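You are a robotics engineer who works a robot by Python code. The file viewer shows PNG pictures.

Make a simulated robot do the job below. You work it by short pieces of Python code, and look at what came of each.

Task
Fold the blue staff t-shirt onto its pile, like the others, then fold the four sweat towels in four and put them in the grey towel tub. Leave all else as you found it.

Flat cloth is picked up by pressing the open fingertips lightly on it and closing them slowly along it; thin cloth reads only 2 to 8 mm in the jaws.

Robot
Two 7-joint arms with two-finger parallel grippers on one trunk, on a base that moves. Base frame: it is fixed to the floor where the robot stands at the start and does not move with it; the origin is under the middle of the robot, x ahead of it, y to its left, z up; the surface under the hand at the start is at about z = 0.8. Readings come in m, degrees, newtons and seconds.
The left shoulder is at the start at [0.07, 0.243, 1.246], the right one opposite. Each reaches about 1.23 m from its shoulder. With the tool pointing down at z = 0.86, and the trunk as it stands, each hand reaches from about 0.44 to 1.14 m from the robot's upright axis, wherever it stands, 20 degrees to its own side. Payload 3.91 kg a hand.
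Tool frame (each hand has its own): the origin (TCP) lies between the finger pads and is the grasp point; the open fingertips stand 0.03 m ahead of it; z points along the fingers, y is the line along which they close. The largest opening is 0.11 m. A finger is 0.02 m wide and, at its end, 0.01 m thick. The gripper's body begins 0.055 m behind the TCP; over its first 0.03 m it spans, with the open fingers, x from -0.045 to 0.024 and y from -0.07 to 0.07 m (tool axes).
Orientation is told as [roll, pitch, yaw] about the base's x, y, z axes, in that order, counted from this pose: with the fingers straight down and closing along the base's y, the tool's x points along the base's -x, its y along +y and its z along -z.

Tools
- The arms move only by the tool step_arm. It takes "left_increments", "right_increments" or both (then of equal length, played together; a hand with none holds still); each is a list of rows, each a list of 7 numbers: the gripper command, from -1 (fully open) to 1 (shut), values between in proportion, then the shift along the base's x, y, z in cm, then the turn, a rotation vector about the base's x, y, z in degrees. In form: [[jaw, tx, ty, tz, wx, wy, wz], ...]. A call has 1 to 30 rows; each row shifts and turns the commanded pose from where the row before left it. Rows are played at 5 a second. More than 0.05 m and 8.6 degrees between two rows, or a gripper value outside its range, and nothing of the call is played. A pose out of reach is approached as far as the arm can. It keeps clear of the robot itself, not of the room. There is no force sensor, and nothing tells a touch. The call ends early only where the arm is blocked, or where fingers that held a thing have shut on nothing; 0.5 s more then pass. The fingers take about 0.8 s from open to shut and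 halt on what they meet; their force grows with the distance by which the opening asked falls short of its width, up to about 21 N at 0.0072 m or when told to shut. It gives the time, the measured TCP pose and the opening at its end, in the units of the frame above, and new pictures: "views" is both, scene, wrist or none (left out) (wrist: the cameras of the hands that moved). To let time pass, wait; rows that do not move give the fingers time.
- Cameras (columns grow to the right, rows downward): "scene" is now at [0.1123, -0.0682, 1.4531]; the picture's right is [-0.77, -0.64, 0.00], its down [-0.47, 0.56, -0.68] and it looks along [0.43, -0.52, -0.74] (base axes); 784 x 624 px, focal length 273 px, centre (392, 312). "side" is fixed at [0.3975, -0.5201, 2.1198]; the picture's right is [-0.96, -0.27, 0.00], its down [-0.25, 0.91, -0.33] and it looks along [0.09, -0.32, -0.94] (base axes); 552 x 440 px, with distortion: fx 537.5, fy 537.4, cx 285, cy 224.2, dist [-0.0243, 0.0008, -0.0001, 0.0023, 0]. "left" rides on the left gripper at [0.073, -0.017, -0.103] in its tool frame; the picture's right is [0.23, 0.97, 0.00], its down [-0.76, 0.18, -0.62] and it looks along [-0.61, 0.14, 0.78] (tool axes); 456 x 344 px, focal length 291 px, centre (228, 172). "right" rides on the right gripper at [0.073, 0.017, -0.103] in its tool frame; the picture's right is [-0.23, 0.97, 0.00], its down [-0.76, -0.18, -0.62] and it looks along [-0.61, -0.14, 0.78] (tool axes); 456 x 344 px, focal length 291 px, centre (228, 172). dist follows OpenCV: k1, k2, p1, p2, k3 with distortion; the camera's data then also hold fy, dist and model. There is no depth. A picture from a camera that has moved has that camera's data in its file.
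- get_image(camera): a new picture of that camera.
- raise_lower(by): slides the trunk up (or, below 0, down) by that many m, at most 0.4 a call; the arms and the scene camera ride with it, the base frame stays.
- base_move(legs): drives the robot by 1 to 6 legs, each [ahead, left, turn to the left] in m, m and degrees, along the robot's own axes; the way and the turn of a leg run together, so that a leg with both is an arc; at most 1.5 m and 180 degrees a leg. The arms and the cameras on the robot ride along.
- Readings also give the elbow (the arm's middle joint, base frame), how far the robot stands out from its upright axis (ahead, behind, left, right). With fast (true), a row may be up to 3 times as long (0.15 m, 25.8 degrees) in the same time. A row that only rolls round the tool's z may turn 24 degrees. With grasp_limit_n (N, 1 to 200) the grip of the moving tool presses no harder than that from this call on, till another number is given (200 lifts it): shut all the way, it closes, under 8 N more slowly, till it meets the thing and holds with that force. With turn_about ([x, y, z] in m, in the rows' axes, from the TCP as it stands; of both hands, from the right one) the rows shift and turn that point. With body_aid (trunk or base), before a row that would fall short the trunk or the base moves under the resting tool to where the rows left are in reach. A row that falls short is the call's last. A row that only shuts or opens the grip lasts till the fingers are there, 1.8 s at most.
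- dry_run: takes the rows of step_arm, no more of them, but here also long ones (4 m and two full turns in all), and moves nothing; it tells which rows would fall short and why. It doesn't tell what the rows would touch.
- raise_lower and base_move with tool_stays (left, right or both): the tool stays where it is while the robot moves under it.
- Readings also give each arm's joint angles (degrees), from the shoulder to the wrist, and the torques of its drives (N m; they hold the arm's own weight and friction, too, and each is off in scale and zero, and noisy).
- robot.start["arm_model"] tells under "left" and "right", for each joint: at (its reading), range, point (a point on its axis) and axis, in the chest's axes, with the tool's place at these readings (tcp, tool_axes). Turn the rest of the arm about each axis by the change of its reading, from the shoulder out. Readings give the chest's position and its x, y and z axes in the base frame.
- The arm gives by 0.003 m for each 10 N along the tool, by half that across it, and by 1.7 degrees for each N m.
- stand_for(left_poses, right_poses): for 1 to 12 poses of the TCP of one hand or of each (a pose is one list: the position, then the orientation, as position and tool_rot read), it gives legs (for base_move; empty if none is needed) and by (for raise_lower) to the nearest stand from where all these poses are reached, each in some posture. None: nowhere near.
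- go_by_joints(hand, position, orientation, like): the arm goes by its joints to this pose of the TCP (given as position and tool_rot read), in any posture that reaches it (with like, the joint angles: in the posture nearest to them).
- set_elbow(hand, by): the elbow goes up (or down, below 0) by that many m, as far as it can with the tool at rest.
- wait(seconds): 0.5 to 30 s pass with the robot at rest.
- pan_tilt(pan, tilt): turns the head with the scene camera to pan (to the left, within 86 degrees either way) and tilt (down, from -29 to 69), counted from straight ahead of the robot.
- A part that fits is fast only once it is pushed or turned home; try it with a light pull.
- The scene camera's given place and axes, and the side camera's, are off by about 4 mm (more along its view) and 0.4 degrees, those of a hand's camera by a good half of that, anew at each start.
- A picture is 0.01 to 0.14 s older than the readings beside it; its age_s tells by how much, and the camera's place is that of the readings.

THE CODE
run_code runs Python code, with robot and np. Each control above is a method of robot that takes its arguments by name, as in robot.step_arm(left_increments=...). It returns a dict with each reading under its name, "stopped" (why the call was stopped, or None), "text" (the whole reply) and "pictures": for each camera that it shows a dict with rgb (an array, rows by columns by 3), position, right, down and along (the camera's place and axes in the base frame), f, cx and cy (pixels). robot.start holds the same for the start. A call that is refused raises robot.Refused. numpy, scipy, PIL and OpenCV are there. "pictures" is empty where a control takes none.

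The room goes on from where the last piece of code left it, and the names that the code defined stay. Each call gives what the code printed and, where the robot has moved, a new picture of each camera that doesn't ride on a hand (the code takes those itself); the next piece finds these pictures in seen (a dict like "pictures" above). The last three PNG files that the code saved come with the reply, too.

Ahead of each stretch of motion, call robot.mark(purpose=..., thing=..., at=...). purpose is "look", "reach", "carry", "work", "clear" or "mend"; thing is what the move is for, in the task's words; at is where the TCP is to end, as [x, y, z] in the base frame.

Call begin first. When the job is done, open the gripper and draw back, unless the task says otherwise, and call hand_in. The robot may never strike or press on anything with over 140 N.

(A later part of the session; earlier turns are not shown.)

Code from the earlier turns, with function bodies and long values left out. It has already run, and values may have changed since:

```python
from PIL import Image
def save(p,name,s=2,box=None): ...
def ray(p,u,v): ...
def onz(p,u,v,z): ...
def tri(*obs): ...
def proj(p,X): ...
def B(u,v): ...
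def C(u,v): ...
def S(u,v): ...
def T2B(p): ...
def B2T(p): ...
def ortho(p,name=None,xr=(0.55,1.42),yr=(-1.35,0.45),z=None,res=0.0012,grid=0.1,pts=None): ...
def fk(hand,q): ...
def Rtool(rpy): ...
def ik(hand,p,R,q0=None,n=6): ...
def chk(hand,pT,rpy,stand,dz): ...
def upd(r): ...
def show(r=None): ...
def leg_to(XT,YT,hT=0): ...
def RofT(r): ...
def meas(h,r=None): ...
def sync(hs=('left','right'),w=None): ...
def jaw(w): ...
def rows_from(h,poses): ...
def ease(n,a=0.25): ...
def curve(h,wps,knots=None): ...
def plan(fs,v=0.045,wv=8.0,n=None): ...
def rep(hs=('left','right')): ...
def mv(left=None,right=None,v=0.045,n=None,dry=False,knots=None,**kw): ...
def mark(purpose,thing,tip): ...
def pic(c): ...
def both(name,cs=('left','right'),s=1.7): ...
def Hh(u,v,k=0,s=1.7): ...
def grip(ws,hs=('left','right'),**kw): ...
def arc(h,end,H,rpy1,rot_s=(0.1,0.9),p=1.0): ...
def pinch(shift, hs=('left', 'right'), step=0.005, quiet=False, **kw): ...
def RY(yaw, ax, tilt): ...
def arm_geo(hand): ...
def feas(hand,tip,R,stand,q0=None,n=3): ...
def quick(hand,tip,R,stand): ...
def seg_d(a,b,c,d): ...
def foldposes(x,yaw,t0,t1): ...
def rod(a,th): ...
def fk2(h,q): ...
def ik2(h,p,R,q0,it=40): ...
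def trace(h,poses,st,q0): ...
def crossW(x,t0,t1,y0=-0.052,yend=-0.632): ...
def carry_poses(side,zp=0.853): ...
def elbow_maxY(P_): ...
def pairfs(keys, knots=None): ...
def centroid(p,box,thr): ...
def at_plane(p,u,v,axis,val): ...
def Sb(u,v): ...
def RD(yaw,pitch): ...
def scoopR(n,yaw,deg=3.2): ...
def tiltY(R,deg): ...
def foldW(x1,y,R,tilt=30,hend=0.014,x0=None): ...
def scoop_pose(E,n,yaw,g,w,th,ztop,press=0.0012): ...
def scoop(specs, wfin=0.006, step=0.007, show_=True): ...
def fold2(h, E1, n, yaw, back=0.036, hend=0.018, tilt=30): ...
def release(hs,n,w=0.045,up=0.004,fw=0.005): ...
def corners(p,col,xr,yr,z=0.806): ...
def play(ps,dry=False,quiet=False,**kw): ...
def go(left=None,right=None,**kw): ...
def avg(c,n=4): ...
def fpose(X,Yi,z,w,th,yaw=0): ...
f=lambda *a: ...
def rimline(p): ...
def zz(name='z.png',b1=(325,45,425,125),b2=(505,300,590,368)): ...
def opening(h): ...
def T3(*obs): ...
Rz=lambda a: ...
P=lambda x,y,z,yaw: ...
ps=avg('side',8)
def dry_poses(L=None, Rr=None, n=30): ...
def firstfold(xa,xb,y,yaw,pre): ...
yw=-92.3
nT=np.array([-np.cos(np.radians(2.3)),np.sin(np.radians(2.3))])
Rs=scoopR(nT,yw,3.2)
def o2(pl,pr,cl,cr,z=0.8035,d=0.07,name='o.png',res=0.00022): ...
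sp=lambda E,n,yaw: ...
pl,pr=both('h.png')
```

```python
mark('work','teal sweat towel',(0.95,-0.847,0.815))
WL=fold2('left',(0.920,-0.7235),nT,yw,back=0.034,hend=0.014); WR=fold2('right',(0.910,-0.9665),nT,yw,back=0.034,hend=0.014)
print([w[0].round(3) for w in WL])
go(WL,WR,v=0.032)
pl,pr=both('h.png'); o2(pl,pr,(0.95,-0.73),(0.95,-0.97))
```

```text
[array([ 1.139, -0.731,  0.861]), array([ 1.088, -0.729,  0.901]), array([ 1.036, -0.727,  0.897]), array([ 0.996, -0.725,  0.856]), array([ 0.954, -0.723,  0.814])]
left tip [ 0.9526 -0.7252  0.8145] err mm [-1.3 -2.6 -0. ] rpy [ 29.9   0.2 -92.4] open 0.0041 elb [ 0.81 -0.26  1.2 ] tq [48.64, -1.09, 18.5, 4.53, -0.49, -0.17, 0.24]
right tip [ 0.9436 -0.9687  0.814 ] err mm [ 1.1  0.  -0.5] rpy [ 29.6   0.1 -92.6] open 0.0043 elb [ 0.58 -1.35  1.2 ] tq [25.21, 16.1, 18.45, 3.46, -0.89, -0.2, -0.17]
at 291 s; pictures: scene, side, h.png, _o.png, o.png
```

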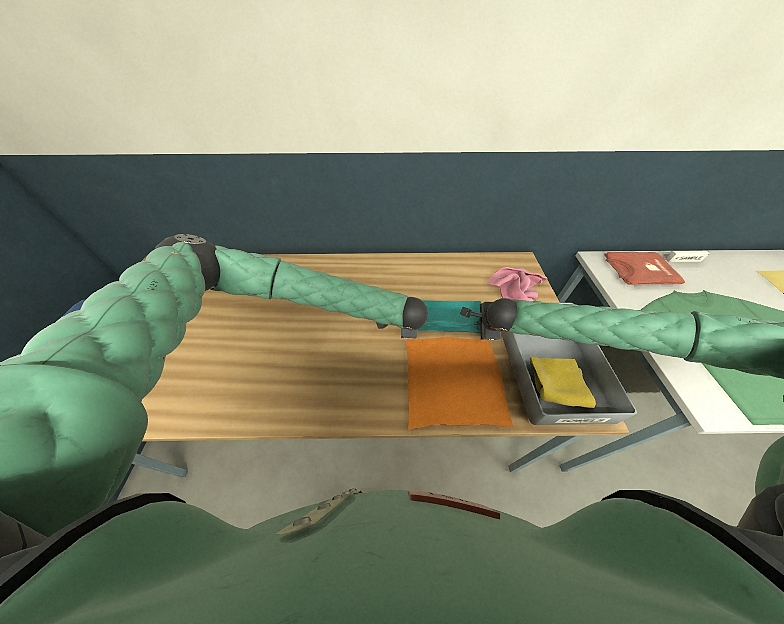

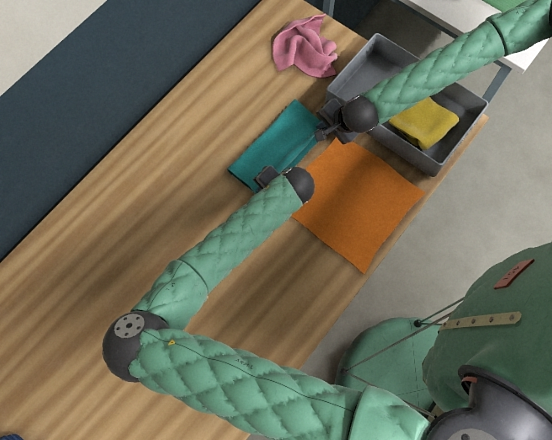

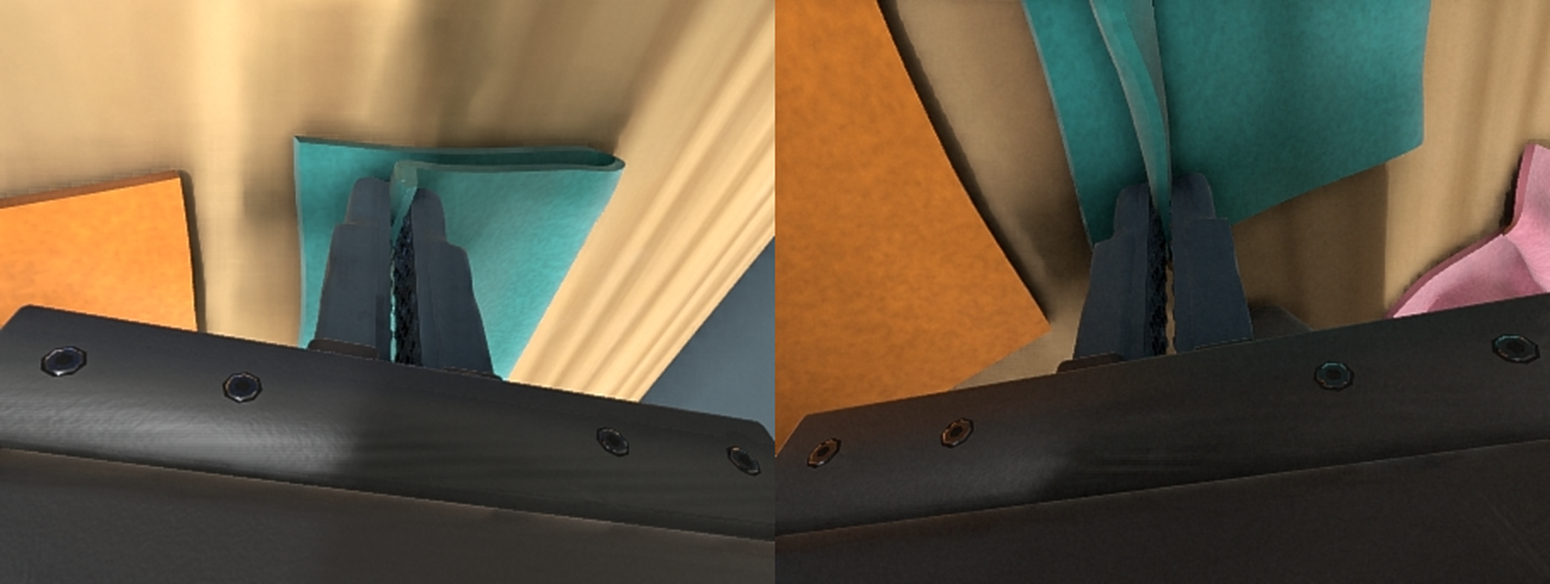

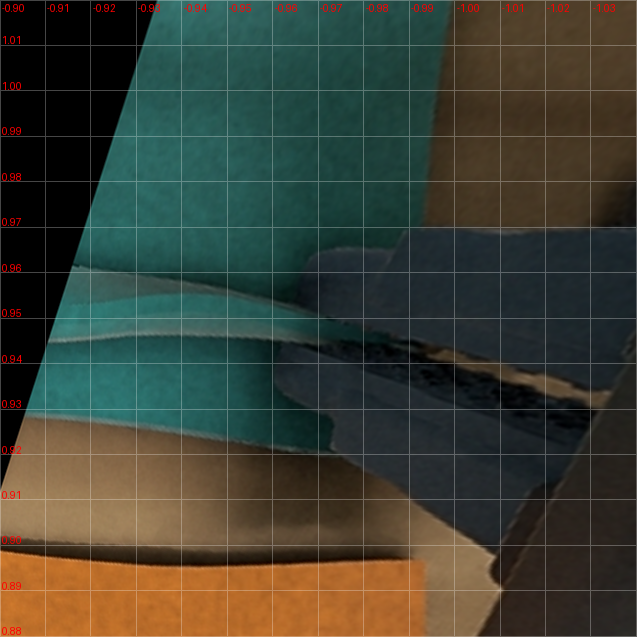

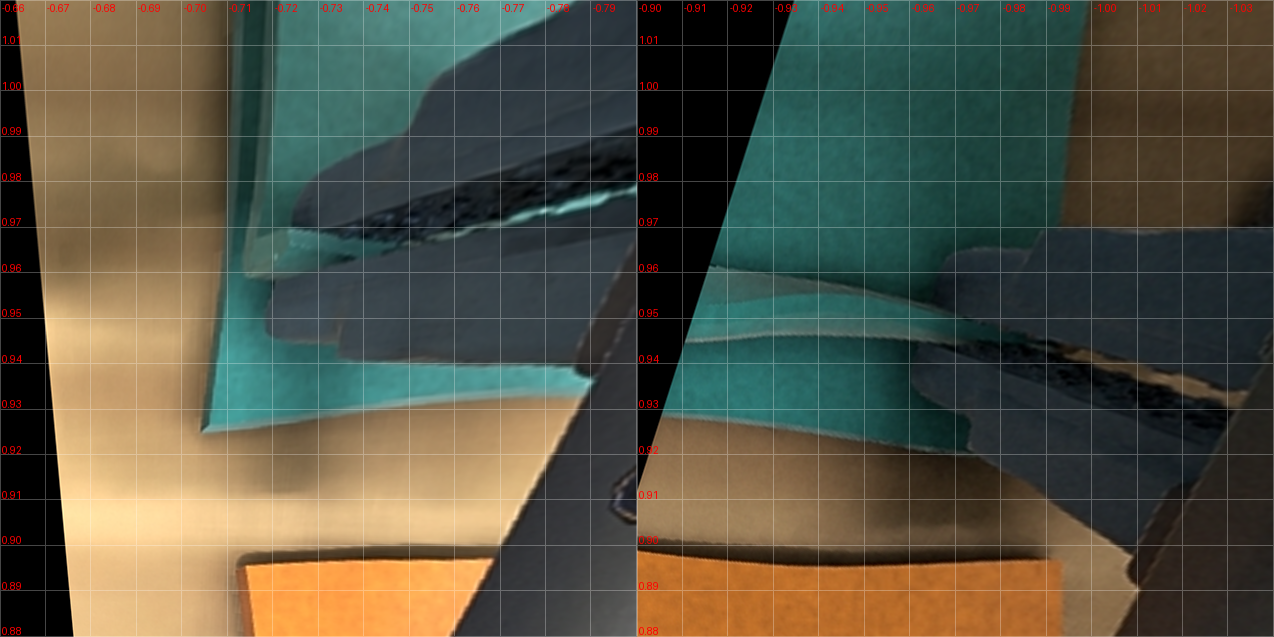

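```python
mark('clear','teal sweat towel',(0.93,-0.85,0.85))
release(('left','right'),nT,w=0.04,up=0.004,fw=0.003)
nO=np.array([-1.0,0.0]); Rs=scoopR(nO,-90,3.2)
mark('reach','orange sweat towel',(0.88,-0.853,0.803))
go(left=[((0.925,-0.726,0.853),scoopR(nO,-91,-20),0.038),((0.880,-0.7305,0.852),Rs,0.038)],right=[((0.918,-0.971,0.853),scoopR(nO,-91,-20),0.038),((0.881,-0.975,0.852),Rs,0.038)],v=0.03)
pl,pr=both('h.png'); o2(pl,pr,(0.90,-0.74),(0.90,-0.98),z=0.804)
```

```text
left tip [ 0.8799 -0.7323  0.8517] err mm [-0.1 -1.8 -0.3] rpy [ -2.9   0.  -90.3] open 0.0374 elb [ 0.82 -0.25  1.22] tq [48.14, -0.77, 18.92, 4.35, -0.05, 0.05, 0.27]
right tip [ 0.8824 -0.9745  0.852 ] err mm [1.4 0.5 0. ] rpy [ -3.2  -0.2 -90.2] open 0.0374 elb [ 0.59 -1.35  1.21] tq [27.0, 16.13, 19.2, 3.45, -0.21, -0.19, -0.07]
at 294 s; pictures: scene, side, h.png, _o.png, o.png
```

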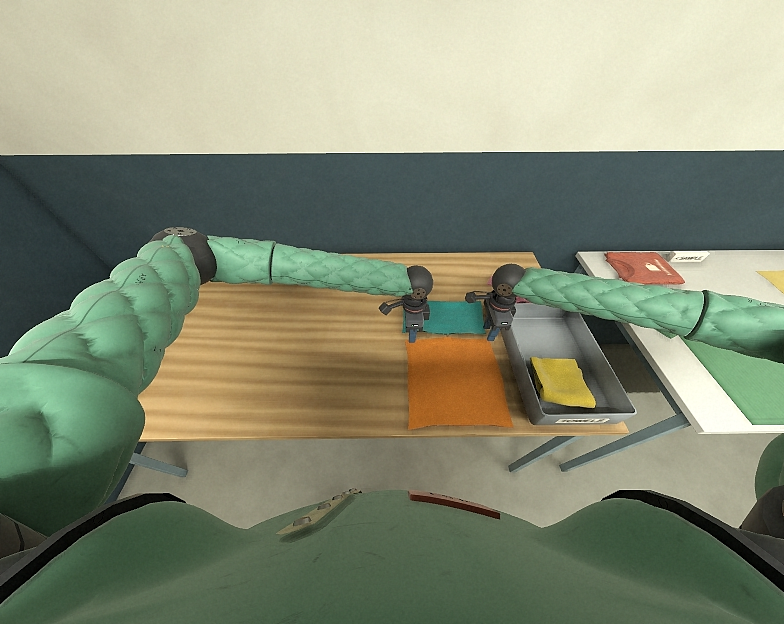

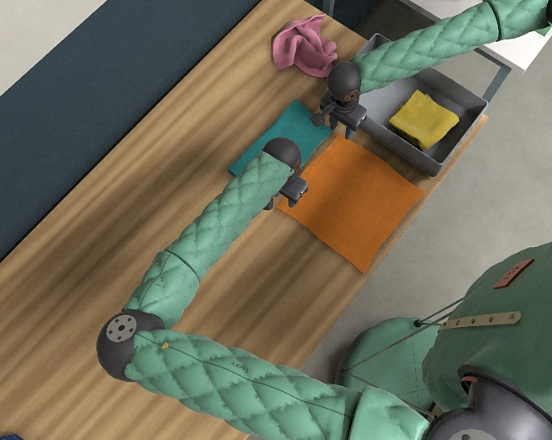

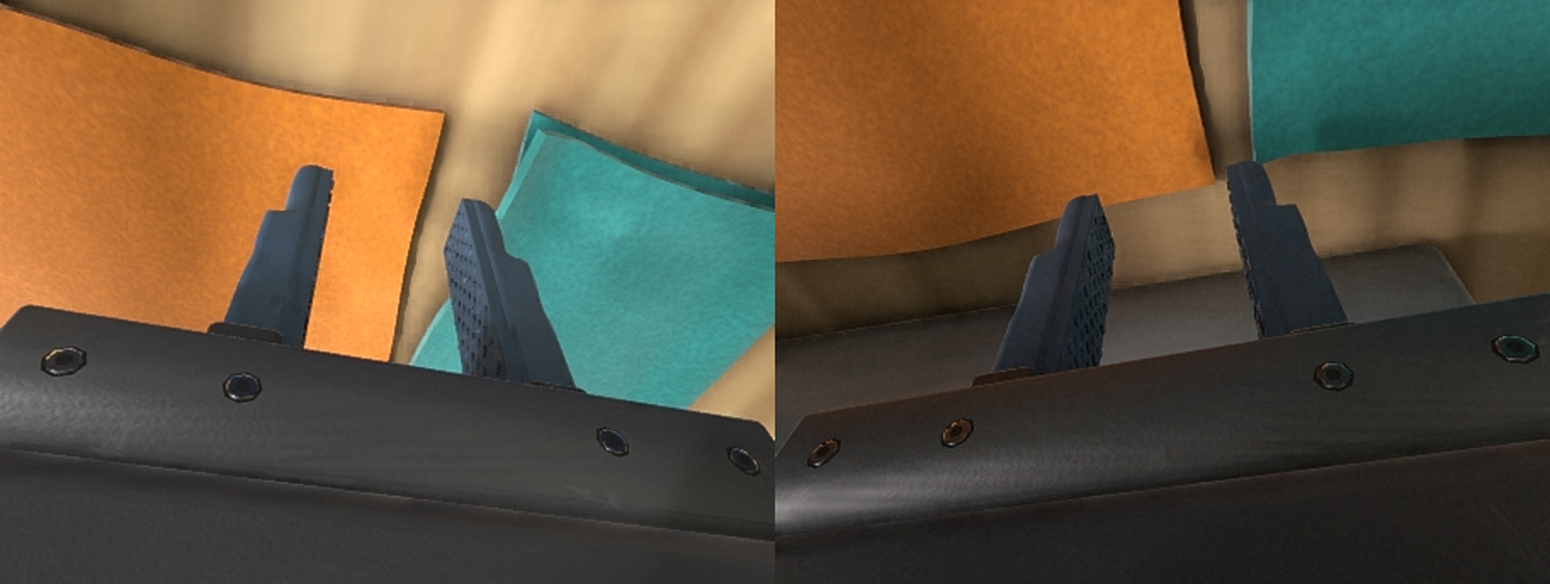

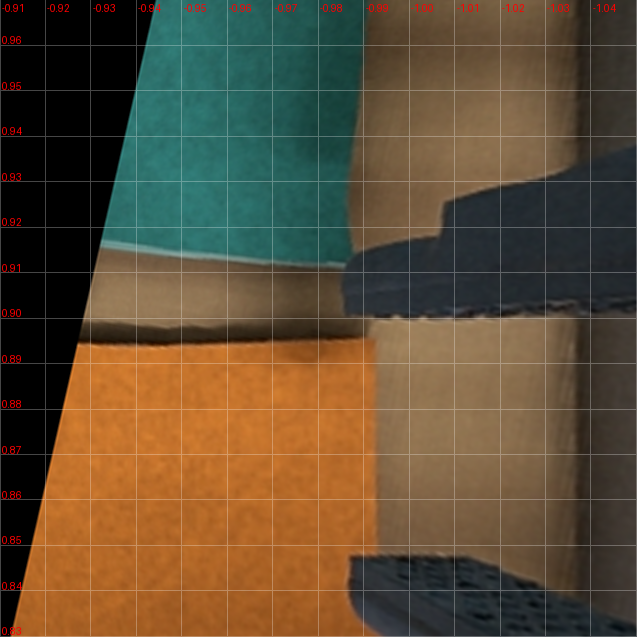

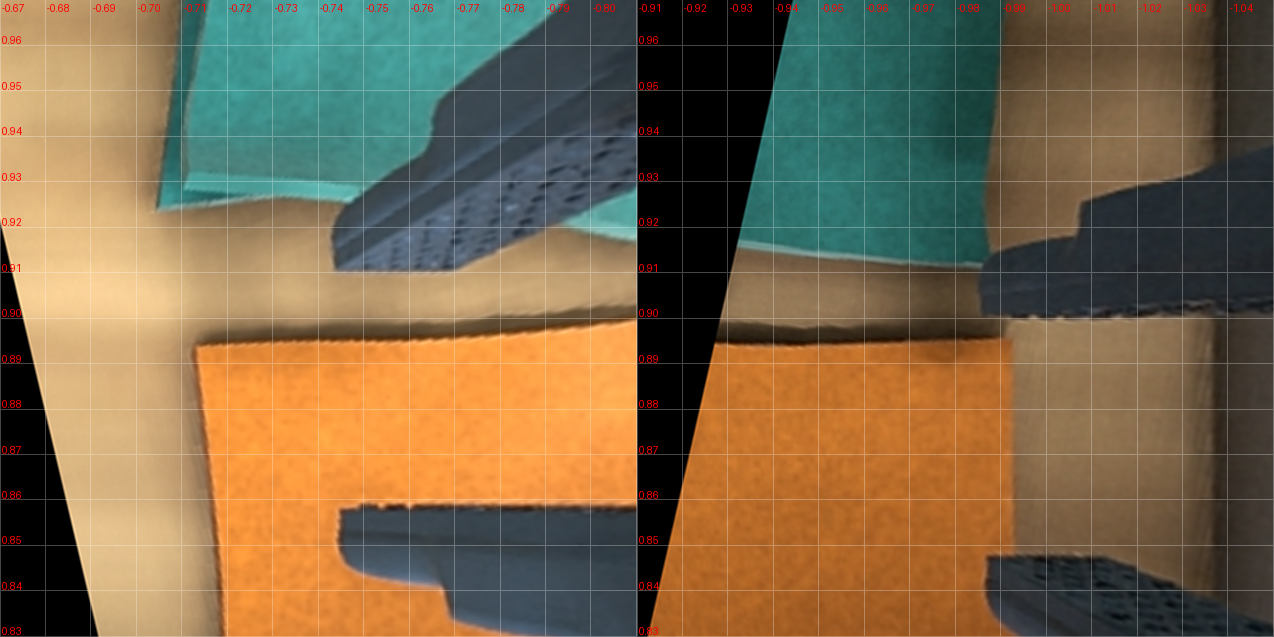

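```python
sl=sp((0.895,-0.732),nO,-90); sr=sp((0.895,-0.974),nO,-90); sr['gap']=0.0045; sl['gap']=0.006
scoop({'left':sl,'right':sr})
ok=all(0.002<opening(h)<0.009 for h in('left','right'))
if ok:
    mark('work','orange sweat towel',(0.648,-0.85,0.815))
    WL=fold2('left',(0.614,-0.728),nO,-90,back=0.035,hend=0.014); WR=fold2('right',(0.614,-0.971),nO,-90,back=0.035,hend=0.014)
    go(WL,WR,v=0.032)
pl,pr=both('h.png'); o2(pl,pr,(0.65,-0.73),(0.65,-0.97))
```

```text
left give mm 0.8
right give mm 1.2
left tip [ 0.8682 -0.7319  0.8028] err mm [ 0.1 -1.6  0.2] rpy [ -4.6   0.  -90.3] open 0.0043 elb [ 0.81 -0.26  1.19] tq [46.6, -1.78, 16.6, 4.96, -0.03, -0.06, 0.25]
right tip [ 0.8683 -0.9745  0.8033] err mm [1.6 0.  1. ] rpy [ -5.1   0.  -90. ] open 0.0046 elb [ 0.59 -1.34  1.2 ] tq [24.28, 15.48, 15.65, 2.62, 0.07, -0.29, -0.15]
left tip [ 0.648  -0.7282  0.8149] err mm [-0.9 -1.8  0.4] rpy [ 30.2  -0.1 -90. ] open 0.0041 elb [ 0.8  -0.32  1.13] tq [36.24, -2.53, 13.96, 10.32, -0.24, -0.47, 0.24]
right tip [ 0.6481 -0.9707  0.8142] err mm [ 0.7  0.3 -0.3] rpy [ 29.6   0.  -90. ] open 0.0043 elb [ 0.37 -1.41  1.17] tq [4.74, 33.4, 7.82, 7.46, -0.8, -0.1, -0.06]
at 301 s; pictures: scene, side, h.png, _o.png, o.png
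```

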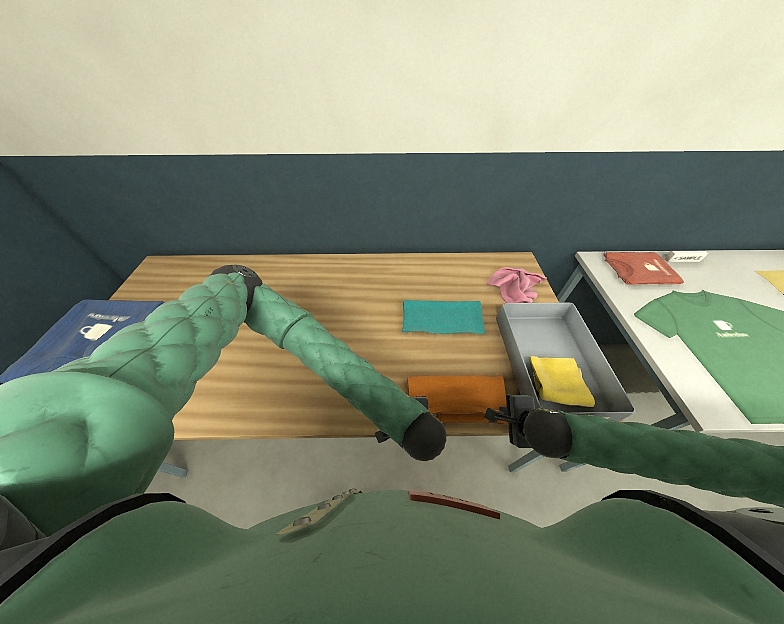

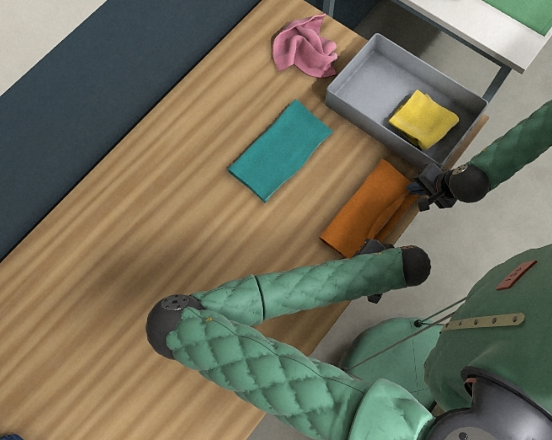

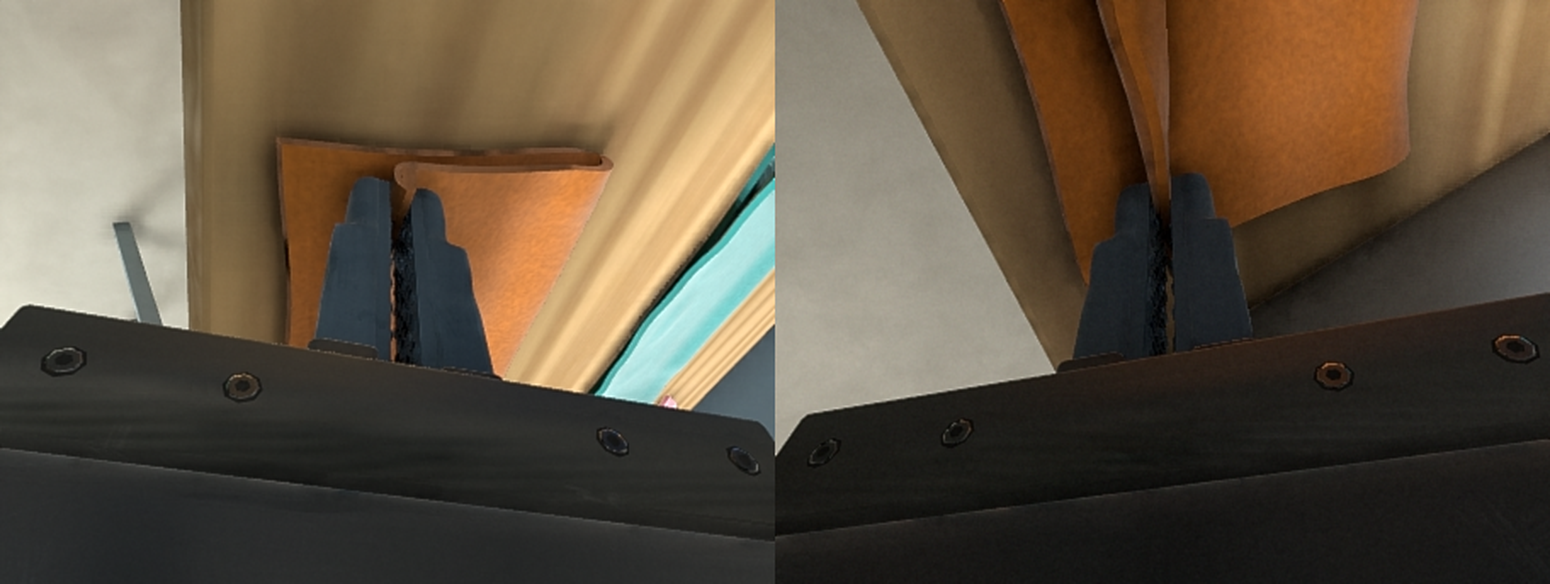

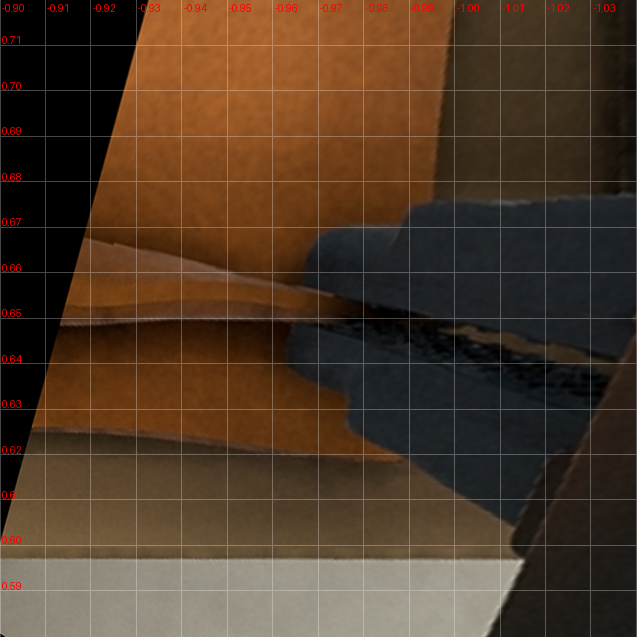

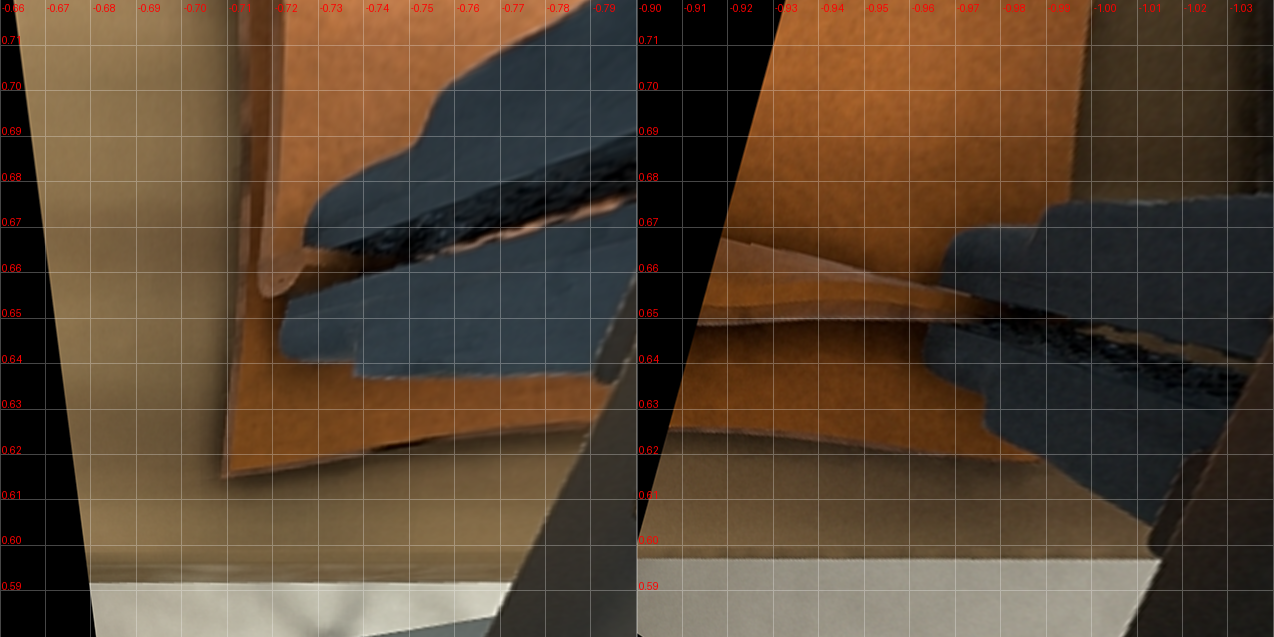

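```python
mark('clear','orange sweat towel',(0.635,-0.85,0.85))
release(('left','right'),nO,w=0.04,up=0.004,fw=0.004)
mark('reach','orange sweat towel',(0.688,-0.975,0.805))
go(left=[((0.630,-0.722,0.865),scoopR(nO,-90,-22),0.038),((0.70,-0.58,0.93),scoopR(nO,-90,-10),0.038),((0.84,-0.38,0.95),(0,0,-90),0.038)],
   right=[((0.630,-0.968,0.865),scoopR(nO,-84,-22),0.041),((0.665,-0.968,0.885),scoopR(nO,-40,-8),0.041),((0.688,-0.974,0.855),scoopR((0,1),0,5.5),0.041)],knots=[0,0.2,0.6,1],v=0.045)
pr=avg('right',2); save(pr,'r.png',2)
ortho(pr,'o1.png',xr=(0.59,0.79),yr=(-1.08,-0.90),z=0.806,res=0.0003,grid=0.01)
ps=avg('side',4); ortho(ps,'o2.png',xr=(0.58,1.10),yr=(-1.10,-0.66),z=0.807,res=0.0007,grid=0.02)
```

```text
Traceback (most recent call last):
  File "code108", line 4, in <module>
    go(left=[((0.630,-0.722,0.865),scoopR(nO,-90,-22),0.038),((0.70,-0.58,0.93),scoopR(nO,-90,-10),0.038),((0.84,-0.38,0.95),(0,0,-90),0.038)],
    ~~^^^^^^^^^^^^^^^^^^^^^^^^^^^^^^^^^^^^^^^^^^^^^^^^^^^^^^^^^^^^^^^^^^^^^^^^^^^^^^^^^^^^^^^^^^^^^^^^^^^^^^^^^^^^^^^^^^^^^^^^^^^^^^^^^^^^^^^^^
  File "code67", line 19, in go
    if 'every row' not in t: raise RuntimeError(t)
                             ^^^^^^^^^^^^^^^^^^^^^
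RuntimeError: right hand would fall short: row 3, 4 (row 3: joint 4 at its end (1 is at the shoulder); short by 0.013 m and 2.0 degrees; another posture of the arm reaches the last pose; with body_aid the robot looks for a place from which the rows are in reach)
at 302 s; pictures: scene, side
```

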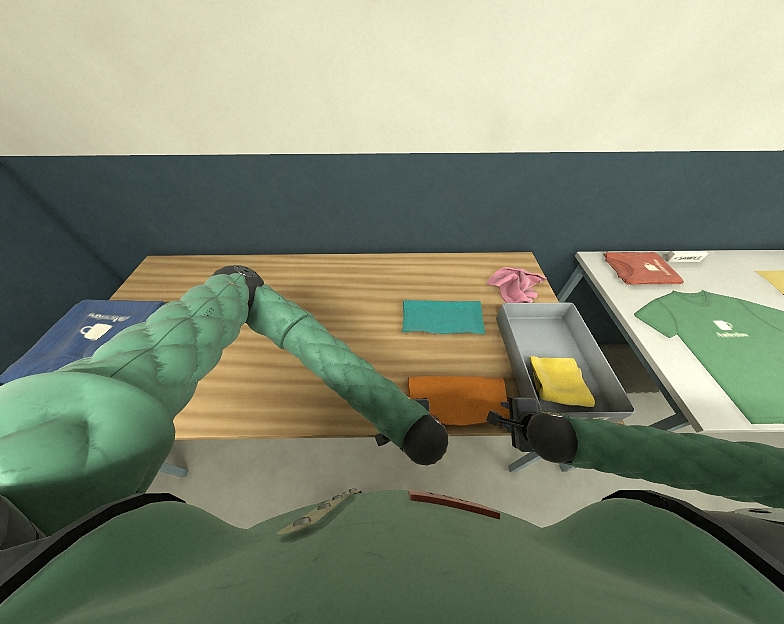

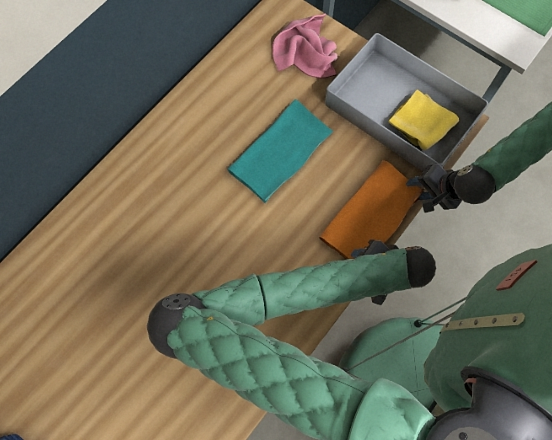

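```python
WLp=[((0.636,-0.722,0.862),scoopR(nO,-90,-14),0.038),((0.71,-0.58,0.93),scoopR(nO,-90,-4),0.038),((0.84,-0.38,0.95),(0,0,-90),0.038)]
WRp=[((0.638,-0.968,0.858),scoopR(nO,-86,-12),0.041),((0.670,-0.968,0.878),scoopR(nO,-42,-2),0.041),((0.688,-0.974,0.855),scoopR((0,1),0,5.5),0.041)]
print(dry_poses([(w[0],RofT(w[1])) for w in WLp]+[(WLp[-1][0],RofT(WLp[-1][1]))]*4,[(w[0],w[1]) for w in WRp]+[((0.688,-0.965,0.805),scoopR((0,1),0,9)),((0.688,-0.88,0.905),scoopR((0,1),0,-3)),((0.688,-0.78,0.86),scoopR((0,1),0,-24)),((0.688,-0.745,0.824),scoopR((0,1),0,-30))]))
go(left=WLp,right=WRp,knots=[0,0.22,0.6,1],v=0.045)
pr=avg('right',2); save(pr,'r.png',2)
ortho(pr,'o1.png',xr=(0.59,0.79),yr=(-1.08,-0.90),z=0.806,res=0.0003,grid=0.01)
ps=avg('side',4); ortho(ps,'o2.png',xr=(0.58,1.10),yr=(-1.10,-0.66),z=0.807,res=0.0007,grid=0.02)
```

```text
every row is in reach
left tip [ 0.8394 -0.3822  0.9501] err mm [-0.6 -2.2  0.1] rpy [  0.2  -0.3 -90. ] open 0.0374 elb [0.61 0.04 1.33] tq [35.63, -0.05, 17.31, 1.53, -0.14, -0.05, 0.27]
right tip [ 0.6891 -0.974   0.8544] err mm [ 1.1 -0.  -0.6] rpy [ 5.2 -0.4 -0. ] open 0.0403 elb [ 0.44 -1.41  1.21] tq [13.04, 29.34, 15.97, 5.56, 0.02, -0.04, 0.1]
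at 307 s; pictures: scene, side, r.png, o1.png, o2.png
```

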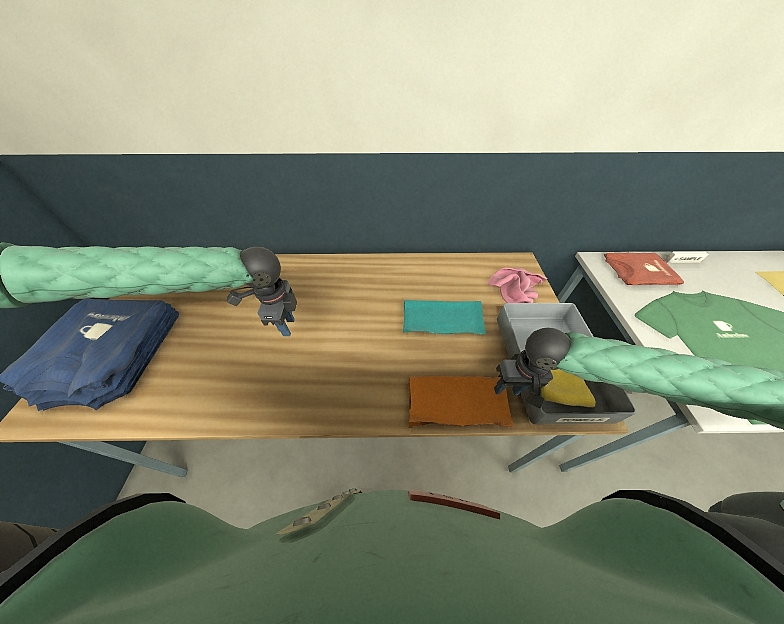

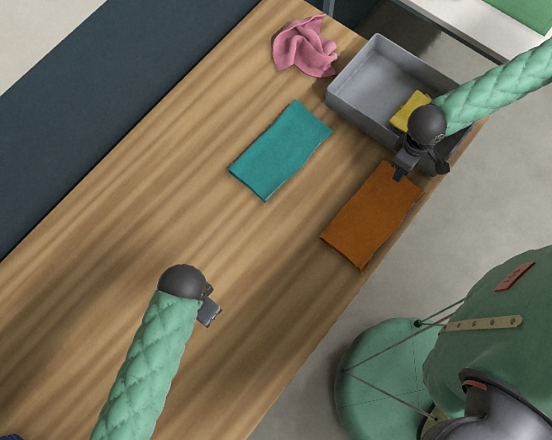

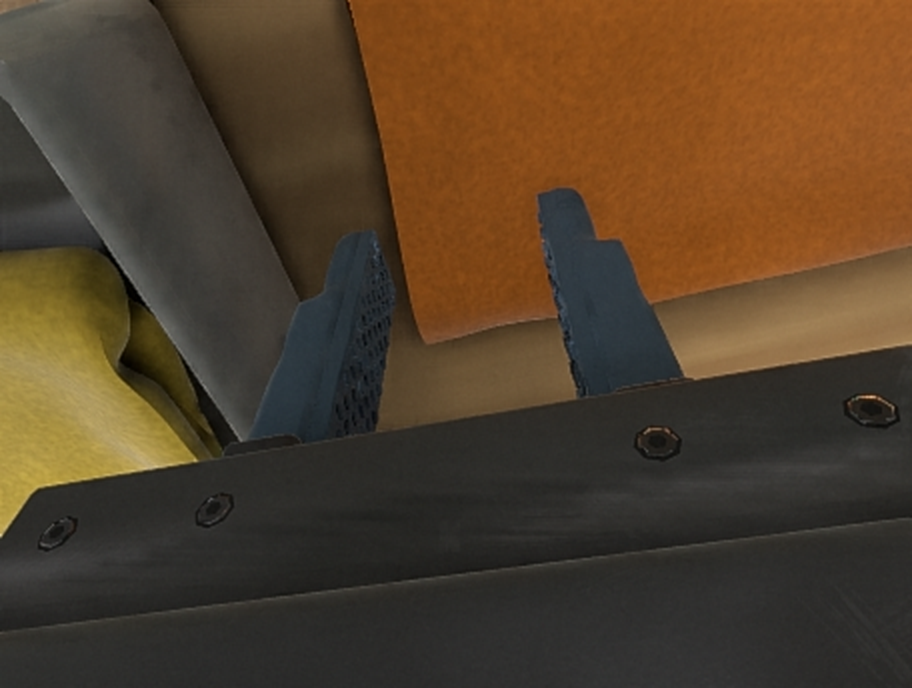

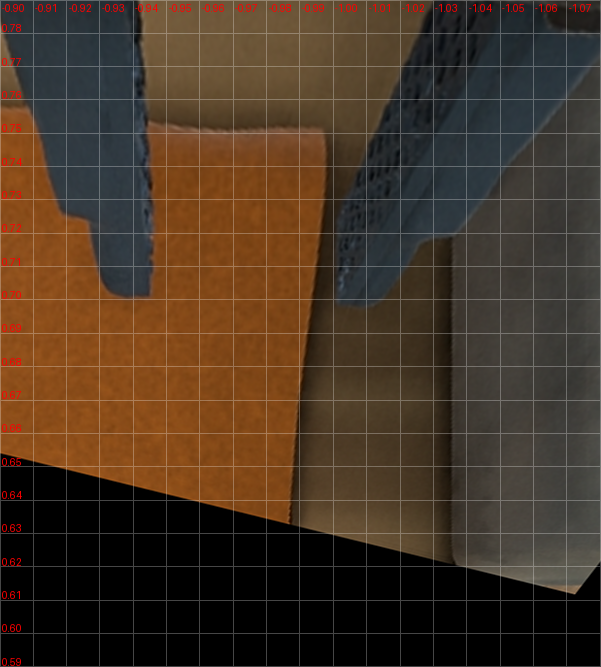

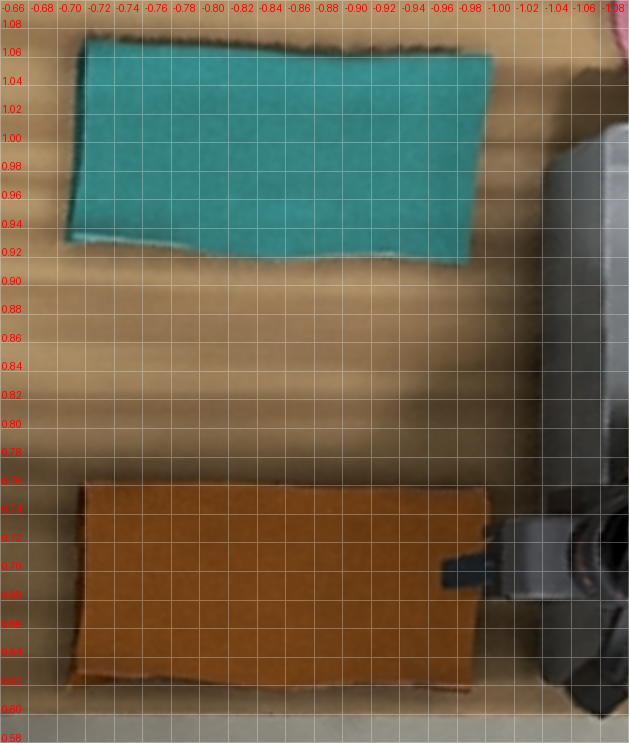

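```python
for u_,v in((50,172),(130,286),(200,385)):
    o,d=ray(pr,u_/2,v/2); o=B2T(o); d=B2T(d)
    print([(y,round(float(o[2]+d[2]*(y-o[1])/d[1]),4)) for y in(-1.036,-1.040,-1.043)])
nr=np.array([np.sin(np.radians(3)),np.cos(np.radians(3))])
scoop({'right':dict(E=(0.686,-0.991),n=nr,yaw=-3,g=0.035,gap=0.005,ztop=0.8072,th0=6,th1=9.5,wfin=0.012)})
pr=pic('right'); save(pr,'r.png',2)
```

```text
[(-1.036, 0.8858), (-1.04, 0.8798), (-1.043, 0.8752)]
[(-1.036, 0.8857), (-1.04, 0.8796), (-1.043, 0.875)]
[(-1.036, 0.8853), (-1.04, 0.8792), (-1.043, 0.8746)]
right give mm 1.2
right tip [ 0.6877 -0.9622  0.8068] err mm [ 1.2 -0.2  1.2] rpy [ 9.4 -0.4 -3.1] open 0.0099 elb [ 0.43 -1.4   1.18] tq [10.35, 30.28, 12.68, 5.28, 0.08, 0.1, -0.12]
at 310 s; pictures: scene, side, r.png
```

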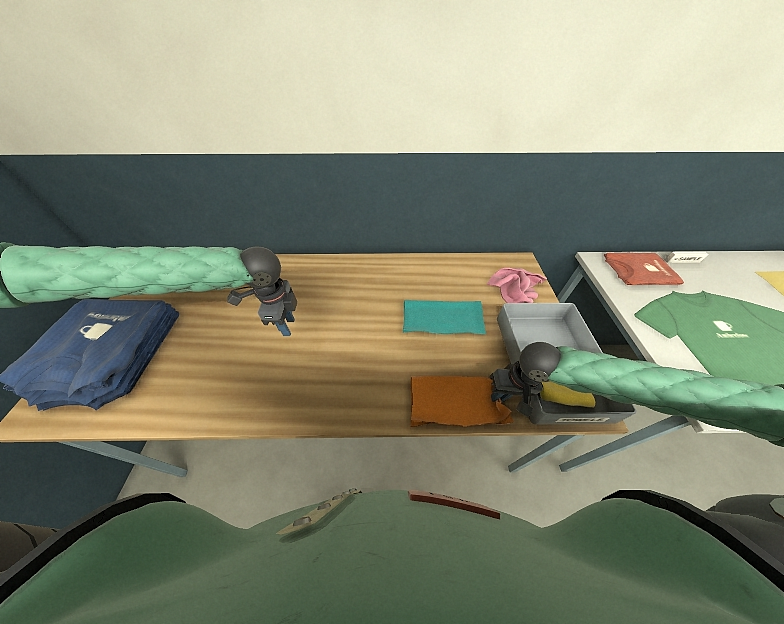

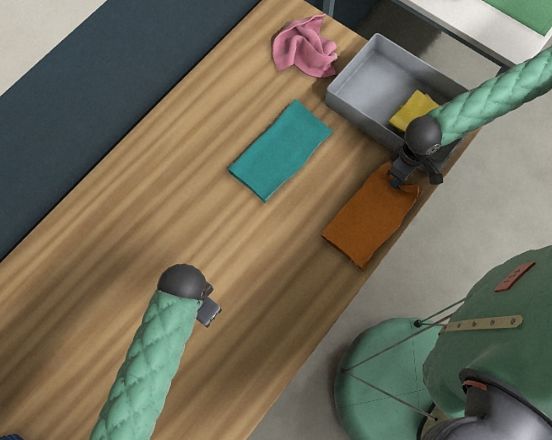

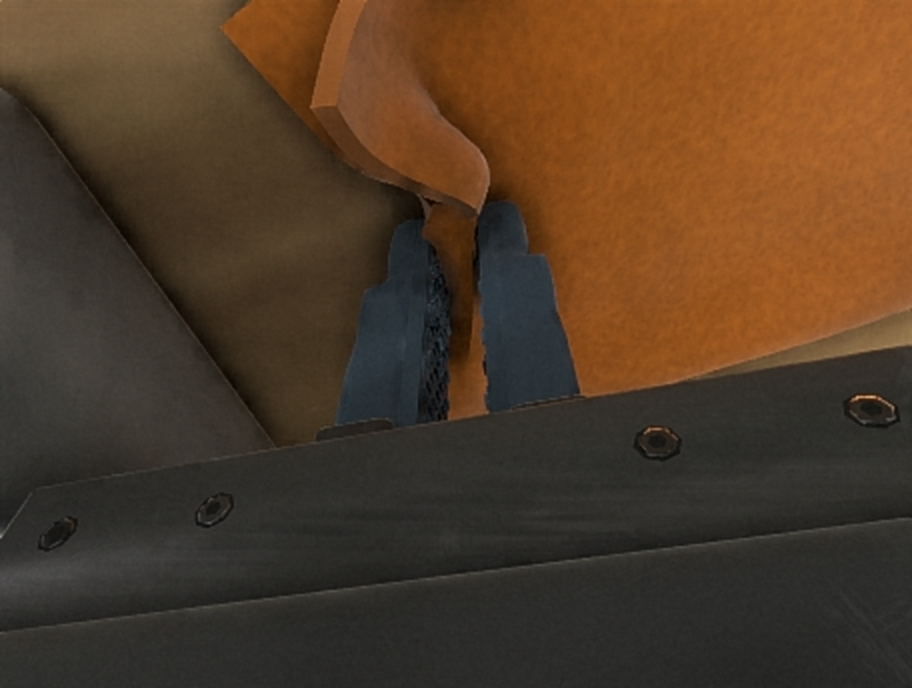

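```python
ps=avg('side',6); pc=avg('scene',6)
ortho(ps,'o1.png',xr=(0.58,0.80),yr=(-1.04,-0.68),z=0.806,res=0.0005,grid=0.02); ortho(pc,'o2.png',xr=(0.58,0.80),yr=(-1.04,-0.68),z=0.806,res=0.0005,grid=0.02)
Image.fromarray(np.hstack([np.array(Image.open('o1.png')),np.array(Image.open('o2.png'))])).save('o.png')
```

```text
at 310 s; pictures: o1.png, o2.png, o.png
```

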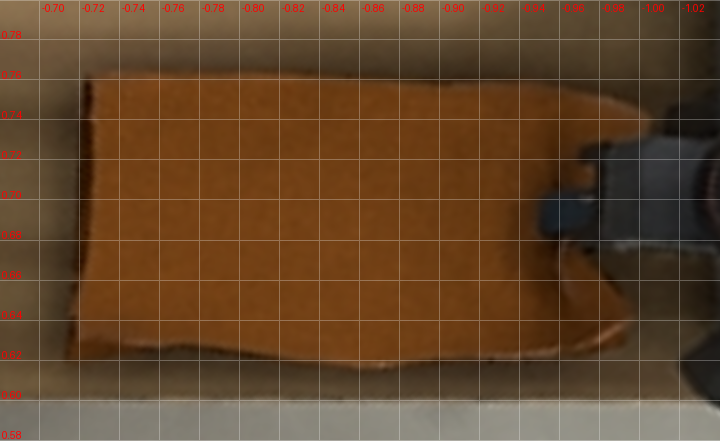

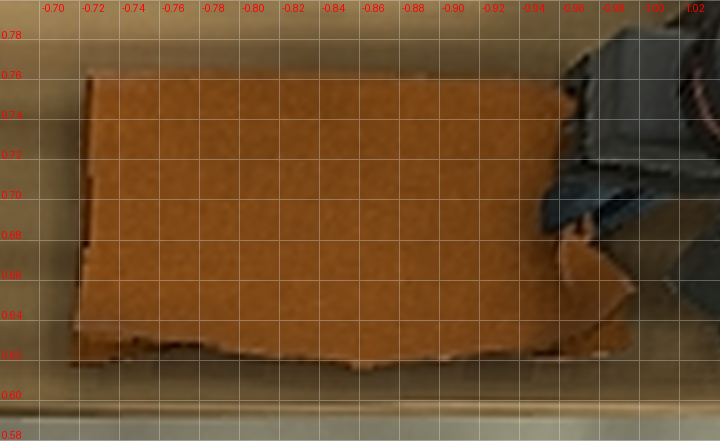

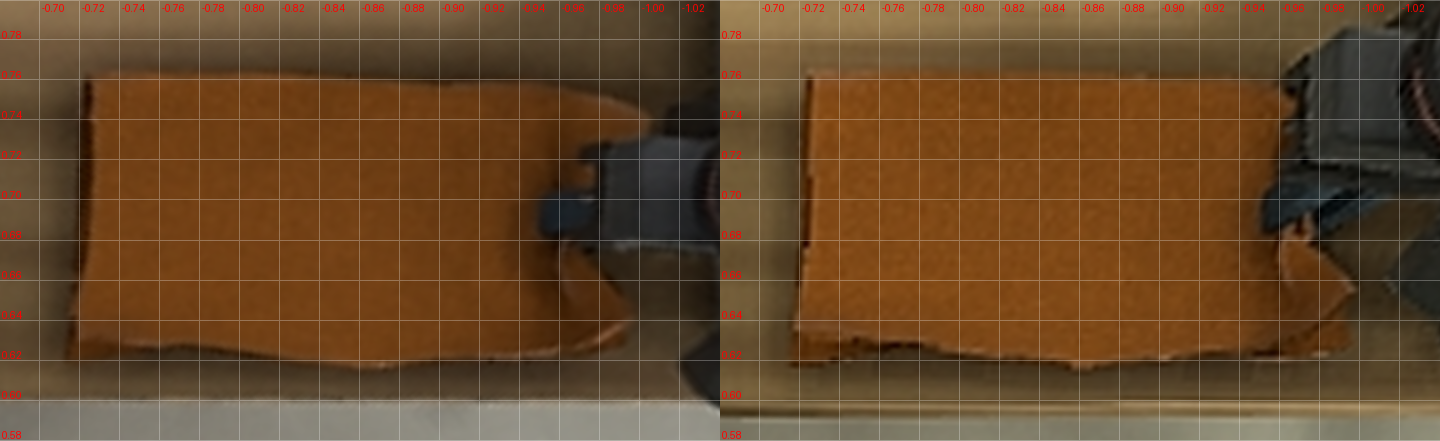

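```python
mark('work','orange sweat towel',(0.692,-0.759,0.822))
nr=np.array([np.sin(np.radians(2)),np.cos(np.radians(2))])
go(right=fold2('right',(0.6935,-0.717),nr,-2,back=0.041,hend=0.022),v=0.03)
pr=avg('right',2); save(pr,'r.png',2)
ortho(pr,'o1.png',xr=(0.59,0.79),yr=(-0.89,-0.68),z=0.807,res=0.0003,grid=0.01)
ps,pc=zz(b1=(300,180,410,268),b2=(390,360,490,440))
```

```text
right tip [ 0.6922 -0.757   0.8227] err mm [1.3 0.8 0.2] rpy [-30.    0.   -1.8] open 0.0084 elb [ 0.74 -1.14  1.12] tq [28.85, 1.91, 16.41, 5.59, 0.0, -0.51, -0.14]
at 313 s; pictures: scene, side, r.png, o1.png, z.png
```

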